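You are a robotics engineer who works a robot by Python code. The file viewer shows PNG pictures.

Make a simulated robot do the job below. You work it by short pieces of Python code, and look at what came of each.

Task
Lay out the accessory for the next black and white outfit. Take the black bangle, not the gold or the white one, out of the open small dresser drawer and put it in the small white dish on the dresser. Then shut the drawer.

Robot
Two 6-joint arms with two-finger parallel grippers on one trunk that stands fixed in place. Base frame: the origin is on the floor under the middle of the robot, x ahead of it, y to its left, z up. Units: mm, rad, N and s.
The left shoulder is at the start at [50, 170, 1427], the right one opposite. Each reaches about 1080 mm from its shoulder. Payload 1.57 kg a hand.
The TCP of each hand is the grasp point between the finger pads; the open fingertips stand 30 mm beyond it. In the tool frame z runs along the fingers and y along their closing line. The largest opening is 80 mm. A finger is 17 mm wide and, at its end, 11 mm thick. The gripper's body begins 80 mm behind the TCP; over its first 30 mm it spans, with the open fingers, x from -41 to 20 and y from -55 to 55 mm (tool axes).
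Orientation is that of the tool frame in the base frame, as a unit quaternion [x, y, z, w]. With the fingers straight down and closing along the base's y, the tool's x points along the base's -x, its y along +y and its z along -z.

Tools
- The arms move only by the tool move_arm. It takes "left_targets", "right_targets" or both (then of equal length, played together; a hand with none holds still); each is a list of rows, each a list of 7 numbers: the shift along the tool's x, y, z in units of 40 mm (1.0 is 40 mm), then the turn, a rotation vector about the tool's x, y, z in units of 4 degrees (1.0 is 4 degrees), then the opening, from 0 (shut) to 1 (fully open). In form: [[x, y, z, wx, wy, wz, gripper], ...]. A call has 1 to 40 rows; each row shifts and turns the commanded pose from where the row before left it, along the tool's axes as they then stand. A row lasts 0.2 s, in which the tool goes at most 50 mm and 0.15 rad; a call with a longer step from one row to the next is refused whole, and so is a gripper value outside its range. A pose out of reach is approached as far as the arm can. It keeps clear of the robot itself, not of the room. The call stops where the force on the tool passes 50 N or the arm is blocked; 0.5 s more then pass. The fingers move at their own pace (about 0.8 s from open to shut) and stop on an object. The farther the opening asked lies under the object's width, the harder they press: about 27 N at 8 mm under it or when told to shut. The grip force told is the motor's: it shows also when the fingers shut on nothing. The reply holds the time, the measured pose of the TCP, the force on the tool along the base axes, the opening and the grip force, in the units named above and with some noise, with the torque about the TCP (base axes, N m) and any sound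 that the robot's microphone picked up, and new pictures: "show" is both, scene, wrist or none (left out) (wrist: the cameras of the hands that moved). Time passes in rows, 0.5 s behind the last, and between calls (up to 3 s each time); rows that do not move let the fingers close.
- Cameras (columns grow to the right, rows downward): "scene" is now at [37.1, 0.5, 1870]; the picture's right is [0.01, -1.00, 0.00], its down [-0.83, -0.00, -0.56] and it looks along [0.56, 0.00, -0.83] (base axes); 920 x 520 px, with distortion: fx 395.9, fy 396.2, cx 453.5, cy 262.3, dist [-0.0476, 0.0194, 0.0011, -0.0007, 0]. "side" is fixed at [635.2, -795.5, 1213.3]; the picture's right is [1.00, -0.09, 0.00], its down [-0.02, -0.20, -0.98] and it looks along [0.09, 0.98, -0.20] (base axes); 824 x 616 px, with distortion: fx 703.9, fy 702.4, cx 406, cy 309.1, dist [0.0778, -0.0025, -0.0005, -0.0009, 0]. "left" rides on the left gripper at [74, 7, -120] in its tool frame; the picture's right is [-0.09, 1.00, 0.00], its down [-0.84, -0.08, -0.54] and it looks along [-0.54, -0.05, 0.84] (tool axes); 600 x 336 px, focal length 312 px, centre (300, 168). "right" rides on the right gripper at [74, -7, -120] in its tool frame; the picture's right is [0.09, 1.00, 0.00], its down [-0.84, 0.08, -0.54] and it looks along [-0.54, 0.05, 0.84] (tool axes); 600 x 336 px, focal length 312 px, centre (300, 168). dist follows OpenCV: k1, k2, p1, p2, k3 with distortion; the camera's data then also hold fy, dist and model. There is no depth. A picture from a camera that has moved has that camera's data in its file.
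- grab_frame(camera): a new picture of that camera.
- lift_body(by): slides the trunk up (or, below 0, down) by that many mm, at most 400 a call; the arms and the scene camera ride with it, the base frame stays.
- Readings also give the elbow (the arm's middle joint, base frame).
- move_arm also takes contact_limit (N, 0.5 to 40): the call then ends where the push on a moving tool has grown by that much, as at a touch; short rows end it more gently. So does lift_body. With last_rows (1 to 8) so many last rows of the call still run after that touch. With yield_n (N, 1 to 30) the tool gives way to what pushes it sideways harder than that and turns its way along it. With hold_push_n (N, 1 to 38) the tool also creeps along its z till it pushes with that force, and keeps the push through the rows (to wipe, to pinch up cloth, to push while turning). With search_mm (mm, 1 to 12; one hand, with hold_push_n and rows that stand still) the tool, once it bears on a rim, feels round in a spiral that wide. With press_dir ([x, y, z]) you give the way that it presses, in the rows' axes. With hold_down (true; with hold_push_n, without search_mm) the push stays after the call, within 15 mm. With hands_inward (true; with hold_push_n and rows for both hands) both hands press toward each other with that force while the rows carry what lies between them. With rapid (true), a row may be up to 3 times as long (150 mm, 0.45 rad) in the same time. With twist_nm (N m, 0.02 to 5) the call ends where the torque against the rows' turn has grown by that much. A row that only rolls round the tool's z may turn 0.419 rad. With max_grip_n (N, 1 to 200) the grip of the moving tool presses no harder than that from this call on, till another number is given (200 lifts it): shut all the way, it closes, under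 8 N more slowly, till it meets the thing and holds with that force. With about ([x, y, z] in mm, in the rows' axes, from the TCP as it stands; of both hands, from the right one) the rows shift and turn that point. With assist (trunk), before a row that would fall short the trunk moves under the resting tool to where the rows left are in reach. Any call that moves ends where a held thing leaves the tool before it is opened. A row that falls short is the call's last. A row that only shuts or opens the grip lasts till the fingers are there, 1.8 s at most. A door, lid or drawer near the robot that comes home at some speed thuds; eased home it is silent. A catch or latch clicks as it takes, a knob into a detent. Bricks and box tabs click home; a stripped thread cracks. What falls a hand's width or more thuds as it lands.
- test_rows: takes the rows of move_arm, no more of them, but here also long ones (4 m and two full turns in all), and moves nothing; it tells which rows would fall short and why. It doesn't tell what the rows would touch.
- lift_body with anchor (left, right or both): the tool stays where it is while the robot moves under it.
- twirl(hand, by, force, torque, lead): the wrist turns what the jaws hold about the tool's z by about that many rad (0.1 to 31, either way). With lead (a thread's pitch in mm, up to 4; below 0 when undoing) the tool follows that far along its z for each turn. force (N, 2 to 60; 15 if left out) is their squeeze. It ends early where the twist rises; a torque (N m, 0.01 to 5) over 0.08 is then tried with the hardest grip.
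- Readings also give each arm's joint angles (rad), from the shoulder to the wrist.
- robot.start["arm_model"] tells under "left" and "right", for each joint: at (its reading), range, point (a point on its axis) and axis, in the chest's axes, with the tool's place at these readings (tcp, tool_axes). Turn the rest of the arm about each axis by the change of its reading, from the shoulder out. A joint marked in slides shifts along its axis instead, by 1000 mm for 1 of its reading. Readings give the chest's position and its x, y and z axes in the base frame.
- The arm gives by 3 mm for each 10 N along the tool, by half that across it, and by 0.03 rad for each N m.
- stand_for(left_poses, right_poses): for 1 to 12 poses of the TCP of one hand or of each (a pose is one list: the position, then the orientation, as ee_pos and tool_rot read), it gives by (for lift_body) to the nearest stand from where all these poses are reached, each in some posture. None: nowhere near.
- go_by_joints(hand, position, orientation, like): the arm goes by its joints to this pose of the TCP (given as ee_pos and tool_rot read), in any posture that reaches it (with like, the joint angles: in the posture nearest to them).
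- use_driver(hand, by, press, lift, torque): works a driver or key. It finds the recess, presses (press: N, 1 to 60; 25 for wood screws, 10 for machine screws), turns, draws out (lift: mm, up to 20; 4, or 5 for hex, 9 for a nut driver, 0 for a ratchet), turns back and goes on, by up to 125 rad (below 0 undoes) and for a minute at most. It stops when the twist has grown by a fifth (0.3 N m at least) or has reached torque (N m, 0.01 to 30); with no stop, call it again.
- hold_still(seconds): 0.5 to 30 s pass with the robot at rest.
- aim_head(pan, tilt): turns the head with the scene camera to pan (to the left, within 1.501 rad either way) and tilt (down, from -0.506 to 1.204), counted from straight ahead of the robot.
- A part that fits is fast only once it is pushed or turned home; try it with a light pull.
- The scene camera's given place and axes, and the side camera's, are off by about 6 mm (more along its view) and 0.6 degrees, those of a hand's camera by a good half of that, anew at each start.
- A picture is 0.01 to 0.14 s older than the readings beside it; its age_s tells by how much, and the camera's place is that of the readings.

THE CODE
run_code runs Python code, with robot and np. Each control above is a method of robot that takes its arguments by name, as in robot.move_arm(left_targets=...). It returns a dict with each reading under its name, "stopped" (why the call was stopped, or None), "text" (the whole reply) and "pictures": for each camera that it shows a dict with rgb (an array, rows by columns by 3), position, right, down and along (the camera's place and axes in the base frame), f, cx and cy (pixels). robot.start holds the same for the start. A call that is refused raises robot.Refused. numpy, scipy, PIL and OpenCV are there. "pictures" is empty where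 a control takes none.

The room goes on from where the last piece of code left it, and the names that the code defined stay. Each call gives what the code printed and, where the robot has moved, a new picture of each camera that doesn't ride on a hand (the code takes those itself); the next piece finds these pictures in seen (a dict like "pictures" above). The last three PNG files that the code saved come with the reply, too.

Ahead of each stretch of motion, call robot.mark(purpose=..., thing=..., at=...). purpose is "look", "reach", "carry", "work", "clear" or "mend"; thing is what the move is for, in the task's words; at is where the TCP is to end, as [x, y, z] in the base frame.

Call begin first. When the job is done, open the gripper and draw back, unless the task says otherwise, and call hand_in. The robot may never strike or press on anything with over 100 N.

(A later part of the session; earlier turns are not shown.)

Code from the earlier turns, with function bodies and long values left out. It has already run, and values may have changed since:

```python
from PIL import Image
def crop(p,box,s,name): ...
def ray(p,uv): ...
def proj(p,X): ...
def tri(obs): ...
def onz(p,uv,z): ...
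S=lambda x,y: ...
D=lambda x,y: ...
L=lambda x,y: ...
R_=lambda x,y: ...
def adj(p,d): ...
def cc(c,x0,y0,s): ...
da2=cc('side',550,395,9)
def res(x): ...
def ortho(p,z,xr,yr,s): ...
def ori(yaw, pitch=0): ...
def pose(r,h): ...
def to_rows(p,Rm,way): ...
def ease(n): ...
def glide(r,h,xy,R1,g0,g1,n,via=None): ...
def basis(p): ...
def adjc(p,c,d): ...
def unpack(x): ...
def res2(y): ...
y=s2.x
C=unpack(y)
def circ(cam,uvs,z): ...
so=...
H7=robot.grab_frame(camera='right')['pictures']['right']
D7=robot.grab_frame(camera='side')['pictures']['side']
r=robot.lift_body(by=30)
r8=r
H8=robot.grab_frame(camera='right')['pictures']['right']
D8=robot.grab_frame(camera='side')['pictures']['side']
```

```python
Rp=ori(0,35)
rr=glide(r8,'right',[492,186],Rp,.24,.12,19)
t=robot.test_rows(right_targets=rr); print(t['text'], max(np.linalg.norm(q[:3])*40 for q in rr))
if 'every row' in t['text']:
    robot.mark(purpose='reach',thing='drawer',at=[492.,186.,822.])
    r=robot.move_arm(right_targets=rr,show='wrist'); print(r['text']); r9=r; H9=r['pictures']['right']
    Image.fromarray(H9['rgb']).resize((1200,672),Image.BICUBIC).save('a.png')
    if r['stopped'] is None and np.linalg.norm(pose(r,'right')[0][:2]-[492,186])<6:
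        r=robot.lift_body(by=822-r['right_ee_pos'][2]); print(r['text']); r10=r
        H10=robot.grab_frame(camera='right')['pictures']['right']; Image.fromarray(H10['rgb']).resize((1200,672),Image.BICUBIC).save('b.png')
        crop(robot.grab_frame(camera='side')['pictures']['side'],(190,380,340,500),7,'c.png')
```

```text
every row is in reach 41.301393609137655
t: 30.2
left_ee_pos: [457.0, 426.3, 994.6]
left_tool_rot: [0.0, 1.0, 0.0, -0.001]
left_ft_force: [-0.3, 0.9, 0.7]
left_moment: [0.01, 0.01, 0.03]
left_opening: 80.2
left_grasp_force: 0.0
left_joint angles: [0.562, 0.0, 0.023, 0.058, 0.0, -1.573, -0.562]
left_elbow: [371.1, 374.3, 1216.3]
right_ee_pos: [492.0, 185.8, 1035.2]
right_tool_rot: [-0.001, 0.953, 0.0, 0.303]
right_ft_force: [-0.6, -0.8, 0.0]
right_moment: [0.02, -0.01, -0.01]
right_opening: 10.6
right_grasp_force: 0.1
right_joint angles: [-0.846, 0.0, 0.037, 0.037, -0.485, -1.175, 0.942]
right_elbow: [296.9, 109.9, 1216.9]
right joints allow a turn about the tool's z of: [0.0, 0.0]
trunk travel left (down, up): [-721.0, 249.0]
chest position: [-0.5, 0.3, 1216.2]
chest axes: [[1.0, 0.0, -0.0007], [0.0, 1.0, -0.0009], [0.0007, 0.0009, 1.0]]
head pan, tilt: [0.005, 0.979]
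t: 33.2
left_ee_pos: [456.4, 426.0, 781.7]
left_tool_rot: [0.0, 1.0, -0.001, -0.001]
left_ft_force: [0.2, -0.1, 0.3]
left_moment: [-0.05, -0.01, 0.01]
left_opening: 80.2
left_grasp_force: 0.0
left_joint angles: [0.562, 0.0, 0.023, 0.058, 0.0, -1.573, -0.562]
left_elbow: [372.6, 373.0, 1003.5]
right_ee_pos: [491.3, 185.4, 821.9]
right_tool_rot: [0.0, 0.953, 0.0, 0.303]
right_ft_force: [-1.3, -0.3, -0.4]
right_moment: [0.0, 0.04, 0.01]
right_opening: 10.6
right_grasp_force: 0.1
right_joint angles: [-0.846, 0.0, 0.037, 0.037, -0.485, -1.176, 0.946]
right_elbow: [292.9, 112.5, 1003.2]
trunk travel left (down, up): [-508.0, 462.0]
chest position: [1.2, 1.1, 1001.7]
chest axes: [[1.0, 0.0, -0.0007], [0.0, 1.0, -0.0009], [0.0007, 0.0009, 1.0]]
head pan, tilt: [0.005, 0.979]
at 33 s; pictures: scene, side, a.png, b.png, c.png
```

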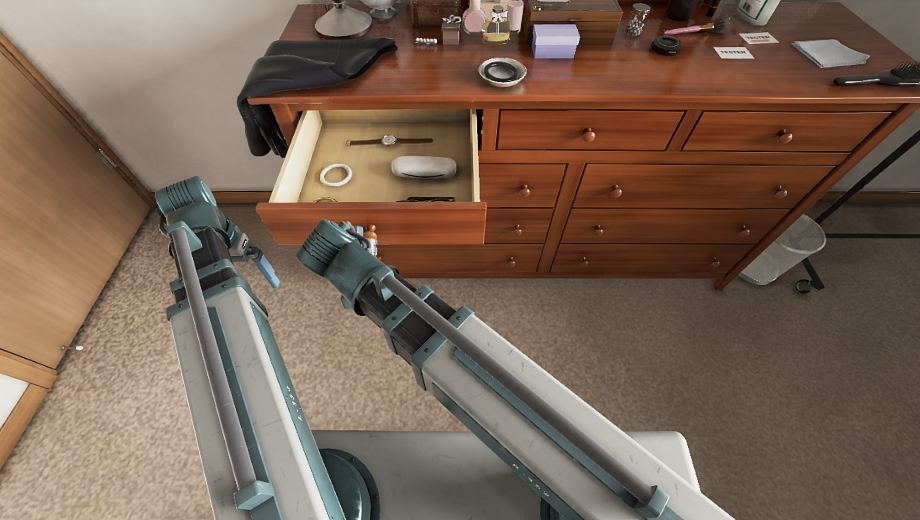

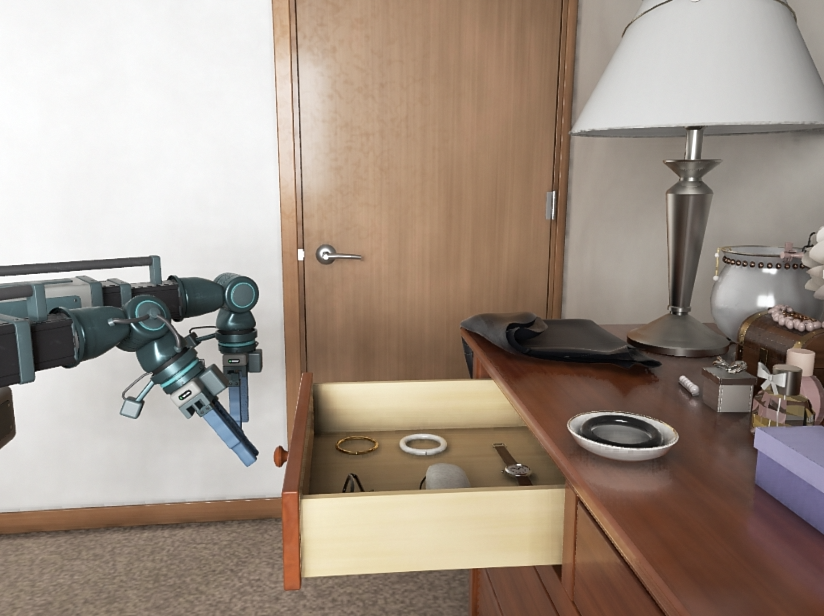

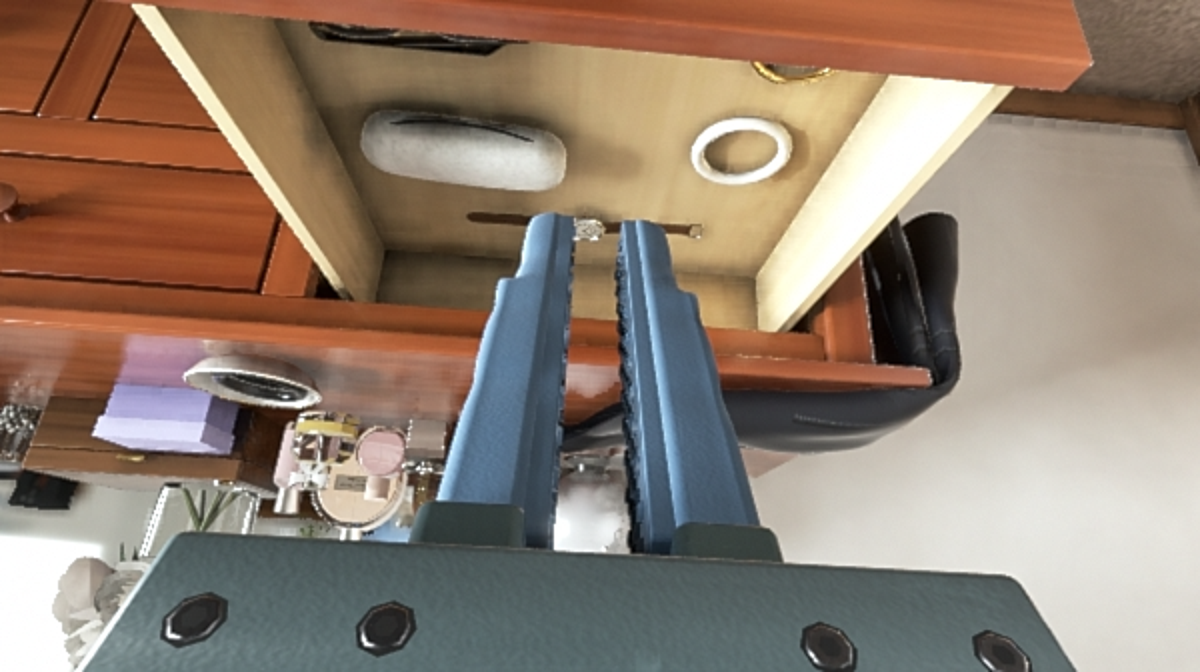

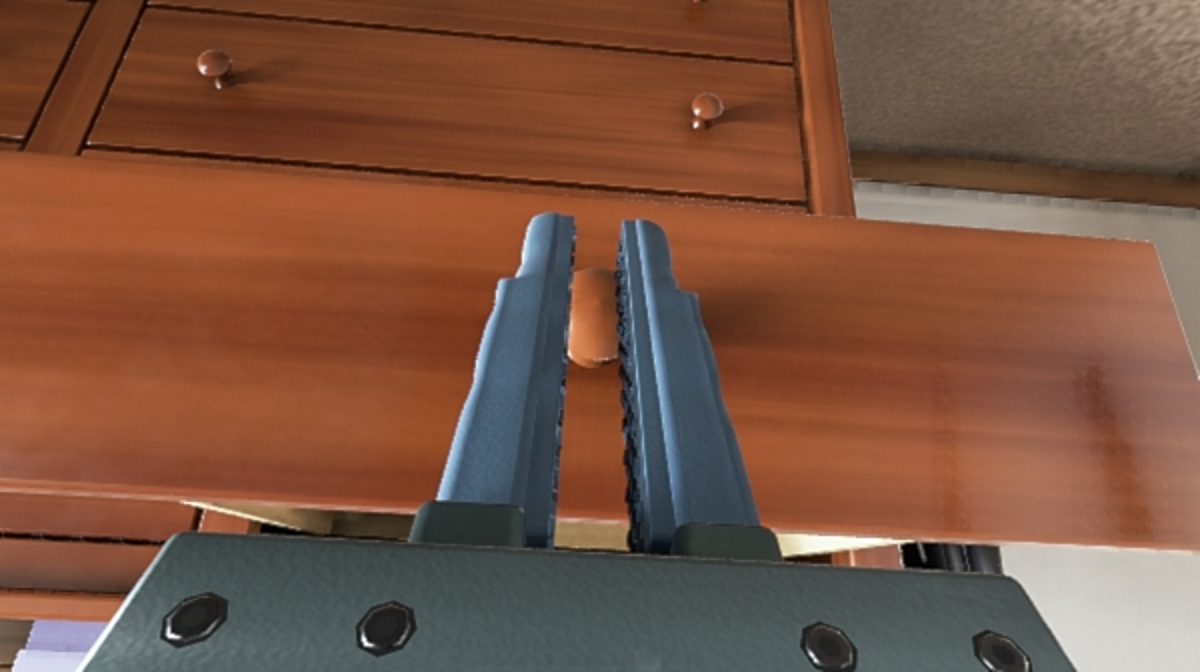

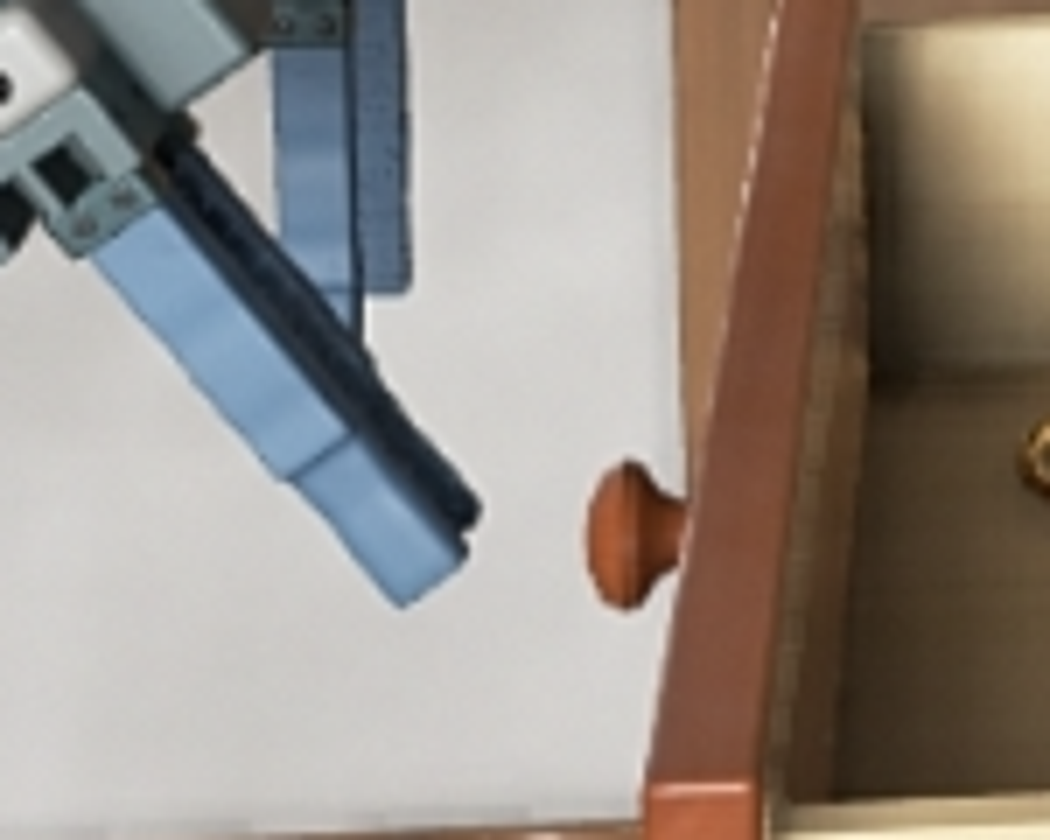

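```python
robot.mark(purpose='work',thing='drawer',at=[833.,185.,822.])
ux=ori(0,35.15).inv().apply([1,0,0])
def push(steps,g=.12): return [[*map(float,ux*s/40),0,0,0,g] for s in steps]
steps=[7,7,5,5,5,7,10,13]+[16]*14+[14,11,8,6]; print(sum(steps))
t=robot.test_rows(right_targets=push(steps+[10,10,10])); print(t['text'])
if 'every row' in t['text']:
    r=robot.move_arm(right_targets=push(steps),show='wrist'); print(r['text'])
    if r['stopped'] is None and np.linalg.norm(r['right_ft_force'])<20:
        r=robot.move_arm(right_targets=push([4,4,3,3]+[2]*10),contact_limit=8,show='wrist'); print(r['text'])
    r11=r
    Image.fromarray(r['pictures']['right']['rgb']).resize((1200,672),Image.BICUBIC).save('a.png')
    crop(robot.grab_frame(camera='side')['pictures']['side'],(400,330,660,610),4,'b.png')
```

```text
322
every row is in reach
t: 38.9
left_ee_pos: [456.5, 426.1, 781.6]
left_tool_rot: [0.0, 1.0, -0.001, -0.001]
left_ft_force: [-1.0, 0.5, -0.5]
left_moment: [0.01, 0.0, -0.03]
left_opening: 80.2
left_grasp_force: 0.1
left_joint angles: [0.562, 0.0, 0.023, 0.058, 0.0, -1.573, -0.562]
left_elbow: [372.6, 373.0, 1003.5]
right_ee_pos: [810.9, 187.6, 822.2]
right_tool_rot: [0.0, 0.953, 0.001, 0.301]
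right_ft_force: [-3.6, -0.9, 0.3]
right_moment: [-0.03, 0.08, -0.01]
right_opening: 10.6
right_grasp_force: 0.1
right_joint angles: [-0.51, 0.0, 0.164, 0.164, -0.326, -1.045, 0.599]
right_elbow: [596.7, 136.7, 1001.5]
right joints allow a turn about the tool's z of: [2.269, -3.491]
trunk travel left (down, up): [-508.0, 462.0]
chest position: [1.4, 1.1, 1001.6]
chest axes: [[1.0, 0.0, -0.0009], [0.0, 1.0, -0.0009], [0.0009, 0.0009, 1.0]]
head pan, tilt: [0.005, 0.979]
t: 41.6
left_ee_pos: [457.0, 425.4, 781.9]
left_tool_rot: [0.0, 1.0, -0.001, -0.001]
left_ft_force: [-0.3, -0.1, -0.8]
left_moment: [0.03, -0.02, 0.01]
left_opening: 80.2
left_grasp_force: 0.1
left_joint angles: [0.562, 0.0, 0.023, 0.058, 0.0, -1.573, -0.562]
left_elbow: [372.6, 373.0, 1003.5]
right_ee_pos: [832.2, 185.9, 821.0]
right_tool_rot: [0.0, 0.954, 0.0, 0.299]
right_ft_force: [-3.6, -0.5, -2.4]
right_moment: [-0.04, 0.15, -0.01]
right_opening: 10.5
right_grasp_force: 0.1
right_joint angles: [-0.496, 0.0, 0.173, 0.173, -0.318, -1.042, 0.583]
right_elbow: [619.8, 136.8, 1002.9]
right joints allow a turn about the tool's z of: [2.443, -3.491]
trunk travel left (down, up): [-508.0, 462.0]
chest position: [1.6, 1.1, 1001.6]
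chest axes: [[1.0, -0.0001, -0.001], [0.0001, 1.0, -0.0009], [0.001, 0.0009, 1.0]]
head pan, tilt: [0.005, 0.979]
stopped in row 11 (right hand): the force on the tool changed by as much as was asked; the commanded pose now lies on the row's line, as far along as the tool got
at 42 s; pictures: scene, side, a.png, b.png
```

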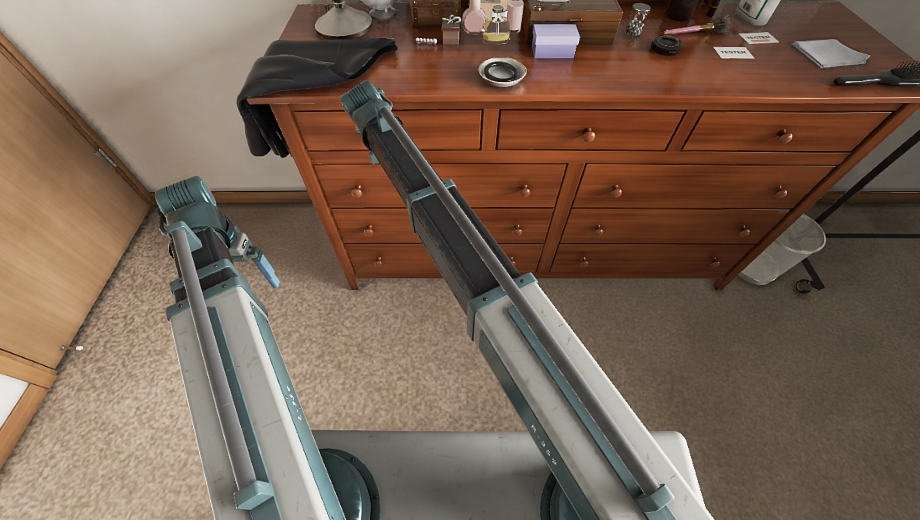

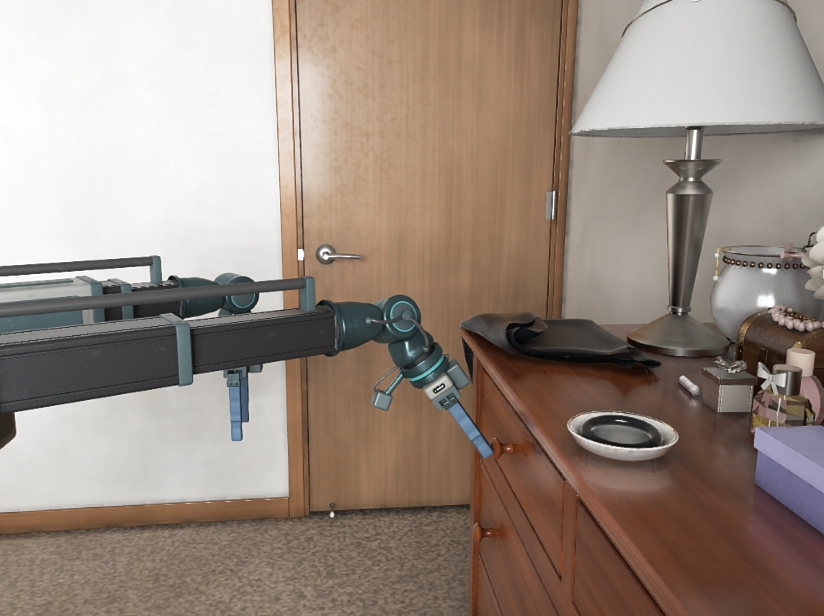

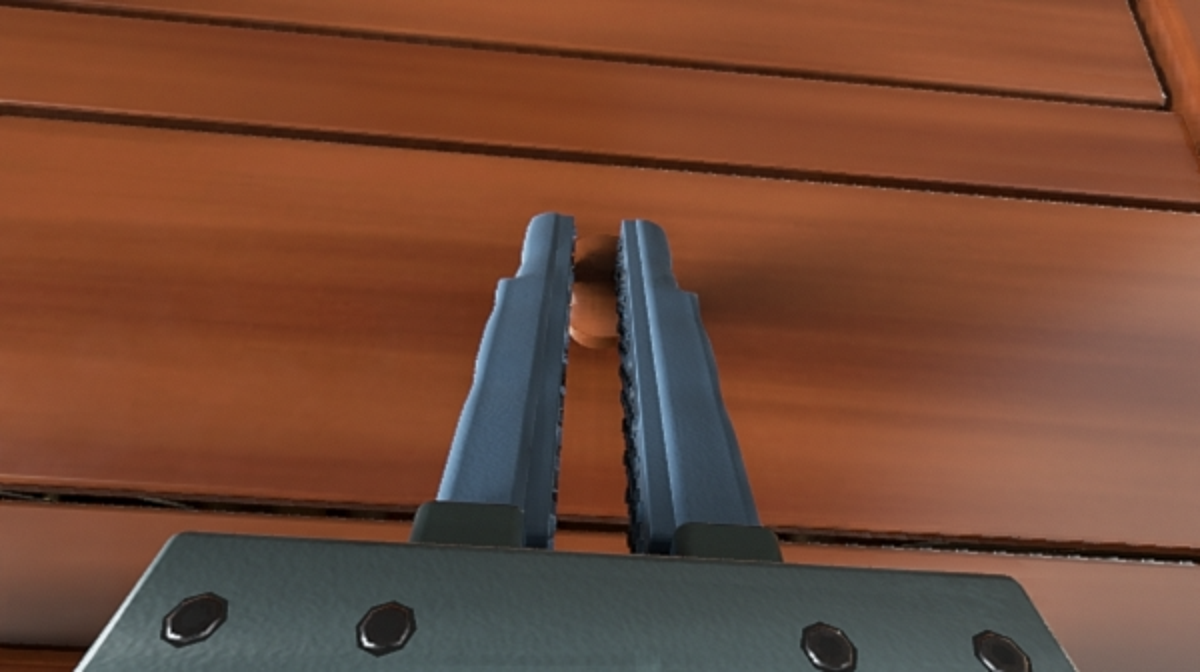

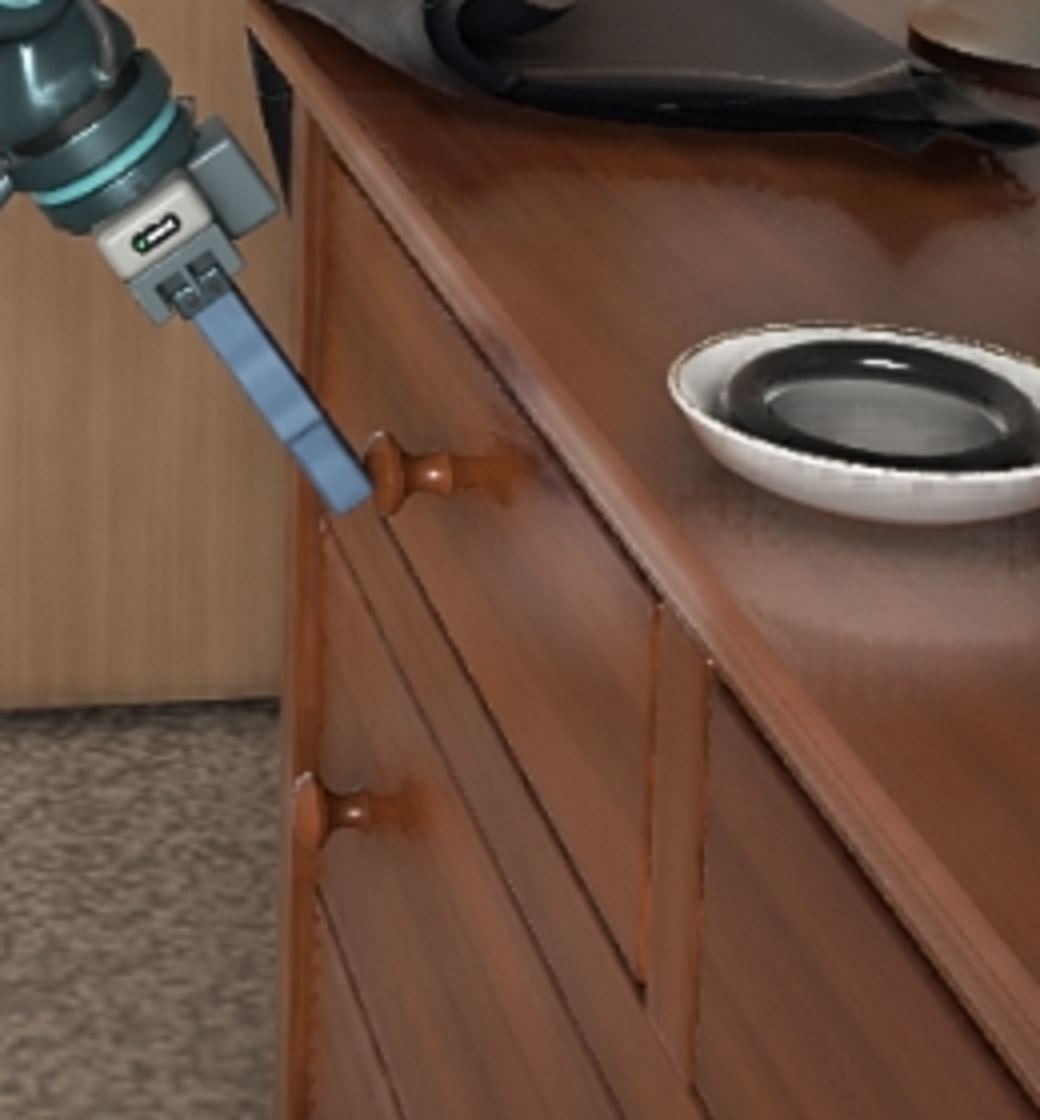

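```python
robot.mark(purpose='clear',thing='drawer',at=[672.,186.,821.])
rr=push([-10,-22,-32,-36,-30,-20,-10])
for q,g in zip(rr,[.12,.12,.3,.55,.8,1,1]): q[6]=g
r=robot.move_arm(right_targets=rr,show='wrist'); print(r['text'])
Image.fromarray(r['pictures']['right']['rgb']).resize((1200,672),Image.BICUBIC).save('a.png')
crop(robot.grab_frame(camera='side')['pictures']['side'],(440,330,720,610),4,'b.png')
crop(robot.grab_frame(camera='scene')['pictures']['scene'],(230,0,700,200),3,'c.png')
```

```text
t: 43.6
left_ee_pos: [456.6, 425.5, 782.0]
left_tool_rot: [0.0, 1.0, -0.001, -0.001]
left_ft_force: [-0.4, -0.1, 0.1]
left_moment: [-0.04, -0.01, 0.0]
left_opening: 80.2
left_grasp_force: 0.0
left_joint angles: [0.562, 0.0, 0.023, 0.058, 0.0, -1.573, -0.562]
left_elbow: [372.6, 373.0, 1003.5]
right_ee_pos: [675.9, 187.9, 822.7]
right_tool_rot: [0.001, 0.953, -0.001, 0.303]
right_ft_force: [0.1, -0.8, -0.2]
right_moment: [-0.03, -0.01, -0.05]
right_opening: 80.2
right_grasp_force: 0.0
right_joint angles: [-0.623, 0.0, 0.106, 0.106, -0.389, -1.082, 0.721]
right_elbow: [465.1, 129.9, 1001.8]
right joints allow a turn about the tool's z of: [2.269, -3.665]
trunk travel left (down, up): [-508.0, 462.0]
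chest position: [1.5, 1.1, 1001.7]
chest axes: [[1.0, 0.0, -0.001], [0.0, 1.0, -0.0009], [0.001, 0.0009, 1.0]]
head pan, tilt: [0.005, 0.979]
at 44 s; pictures: scene, side, a.png, b.png, c.png
```

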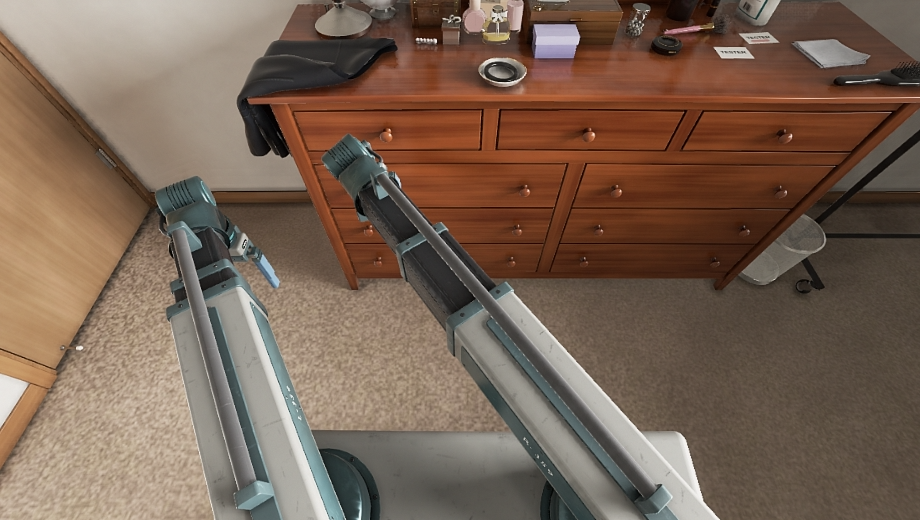

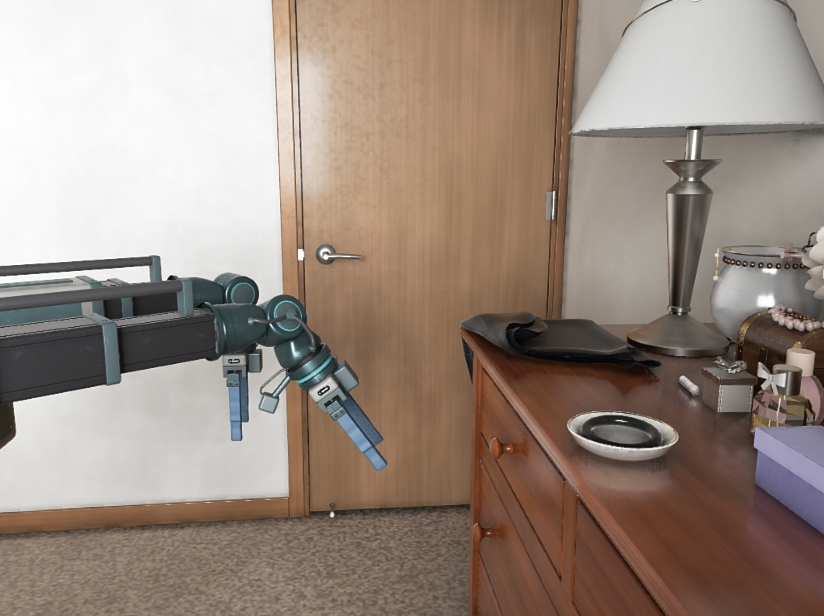

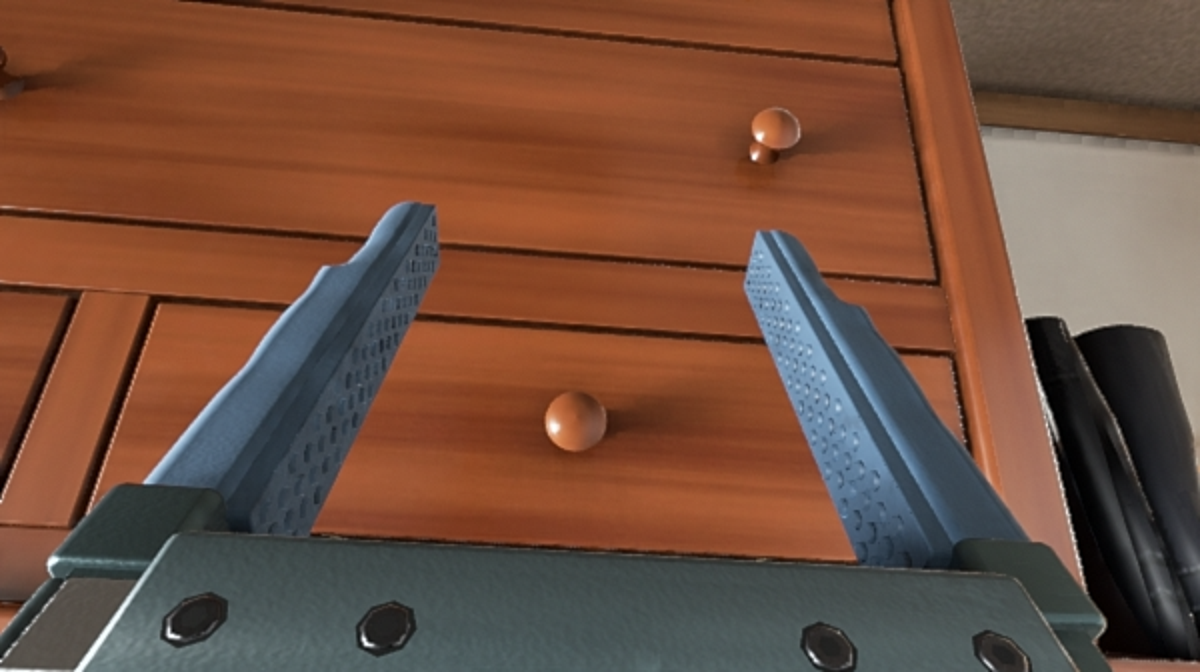

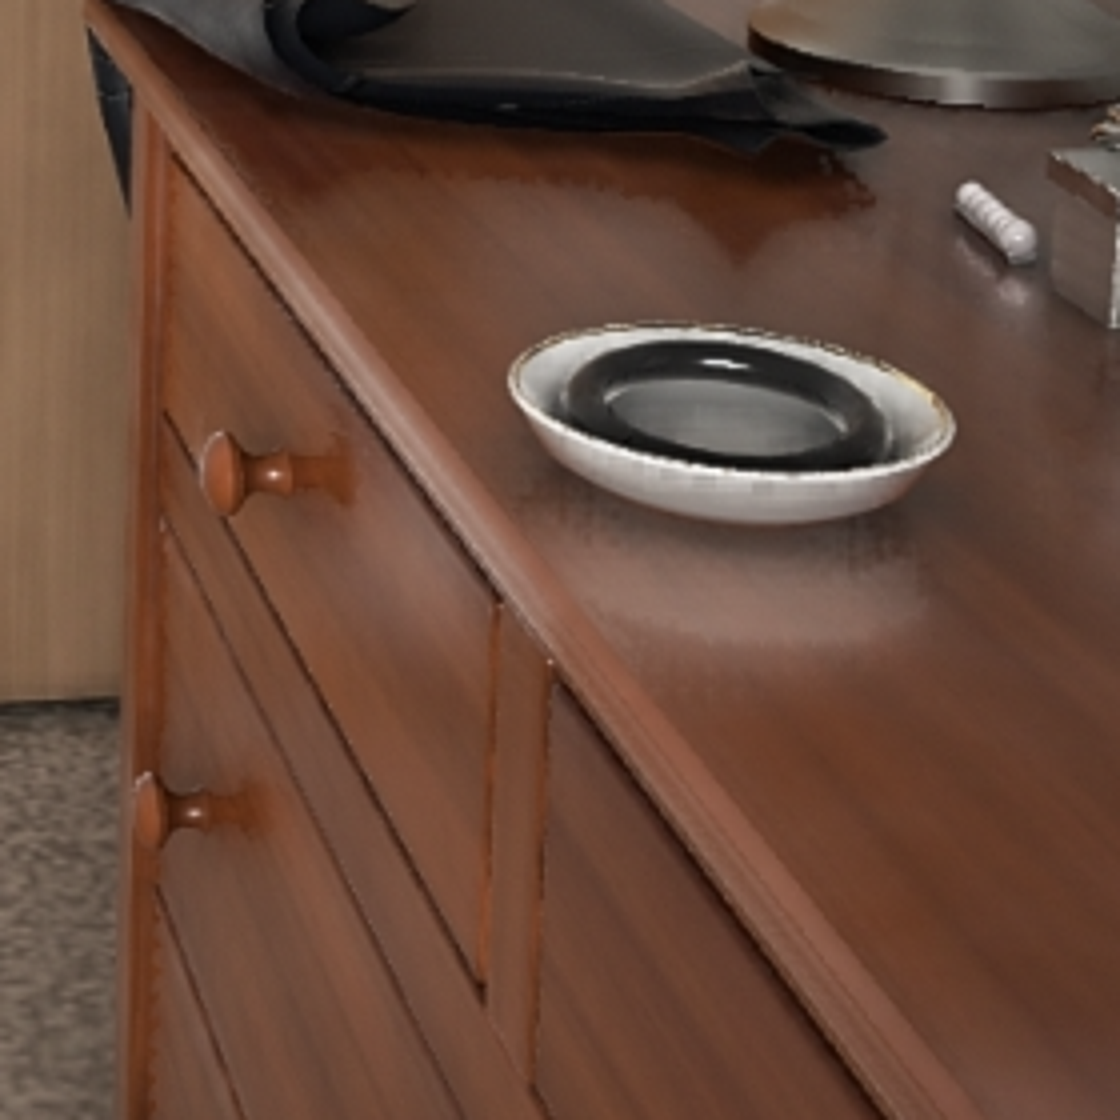

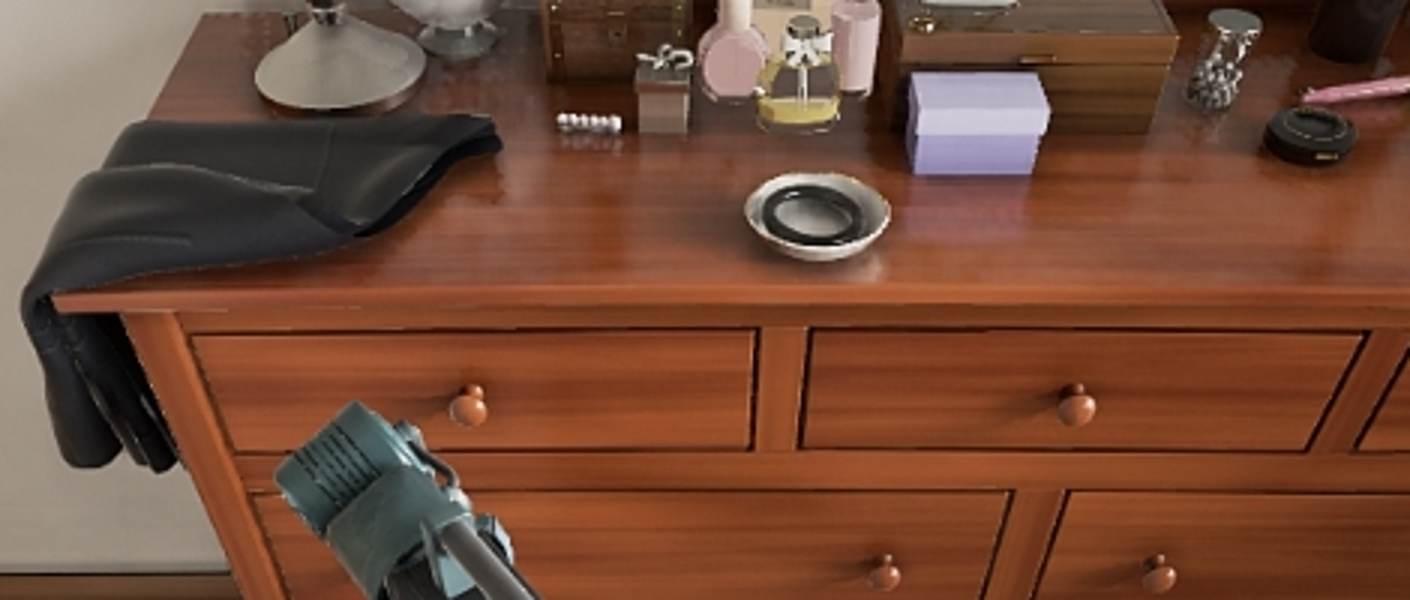

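Request:
hand_in()

```text
Handed in.
```

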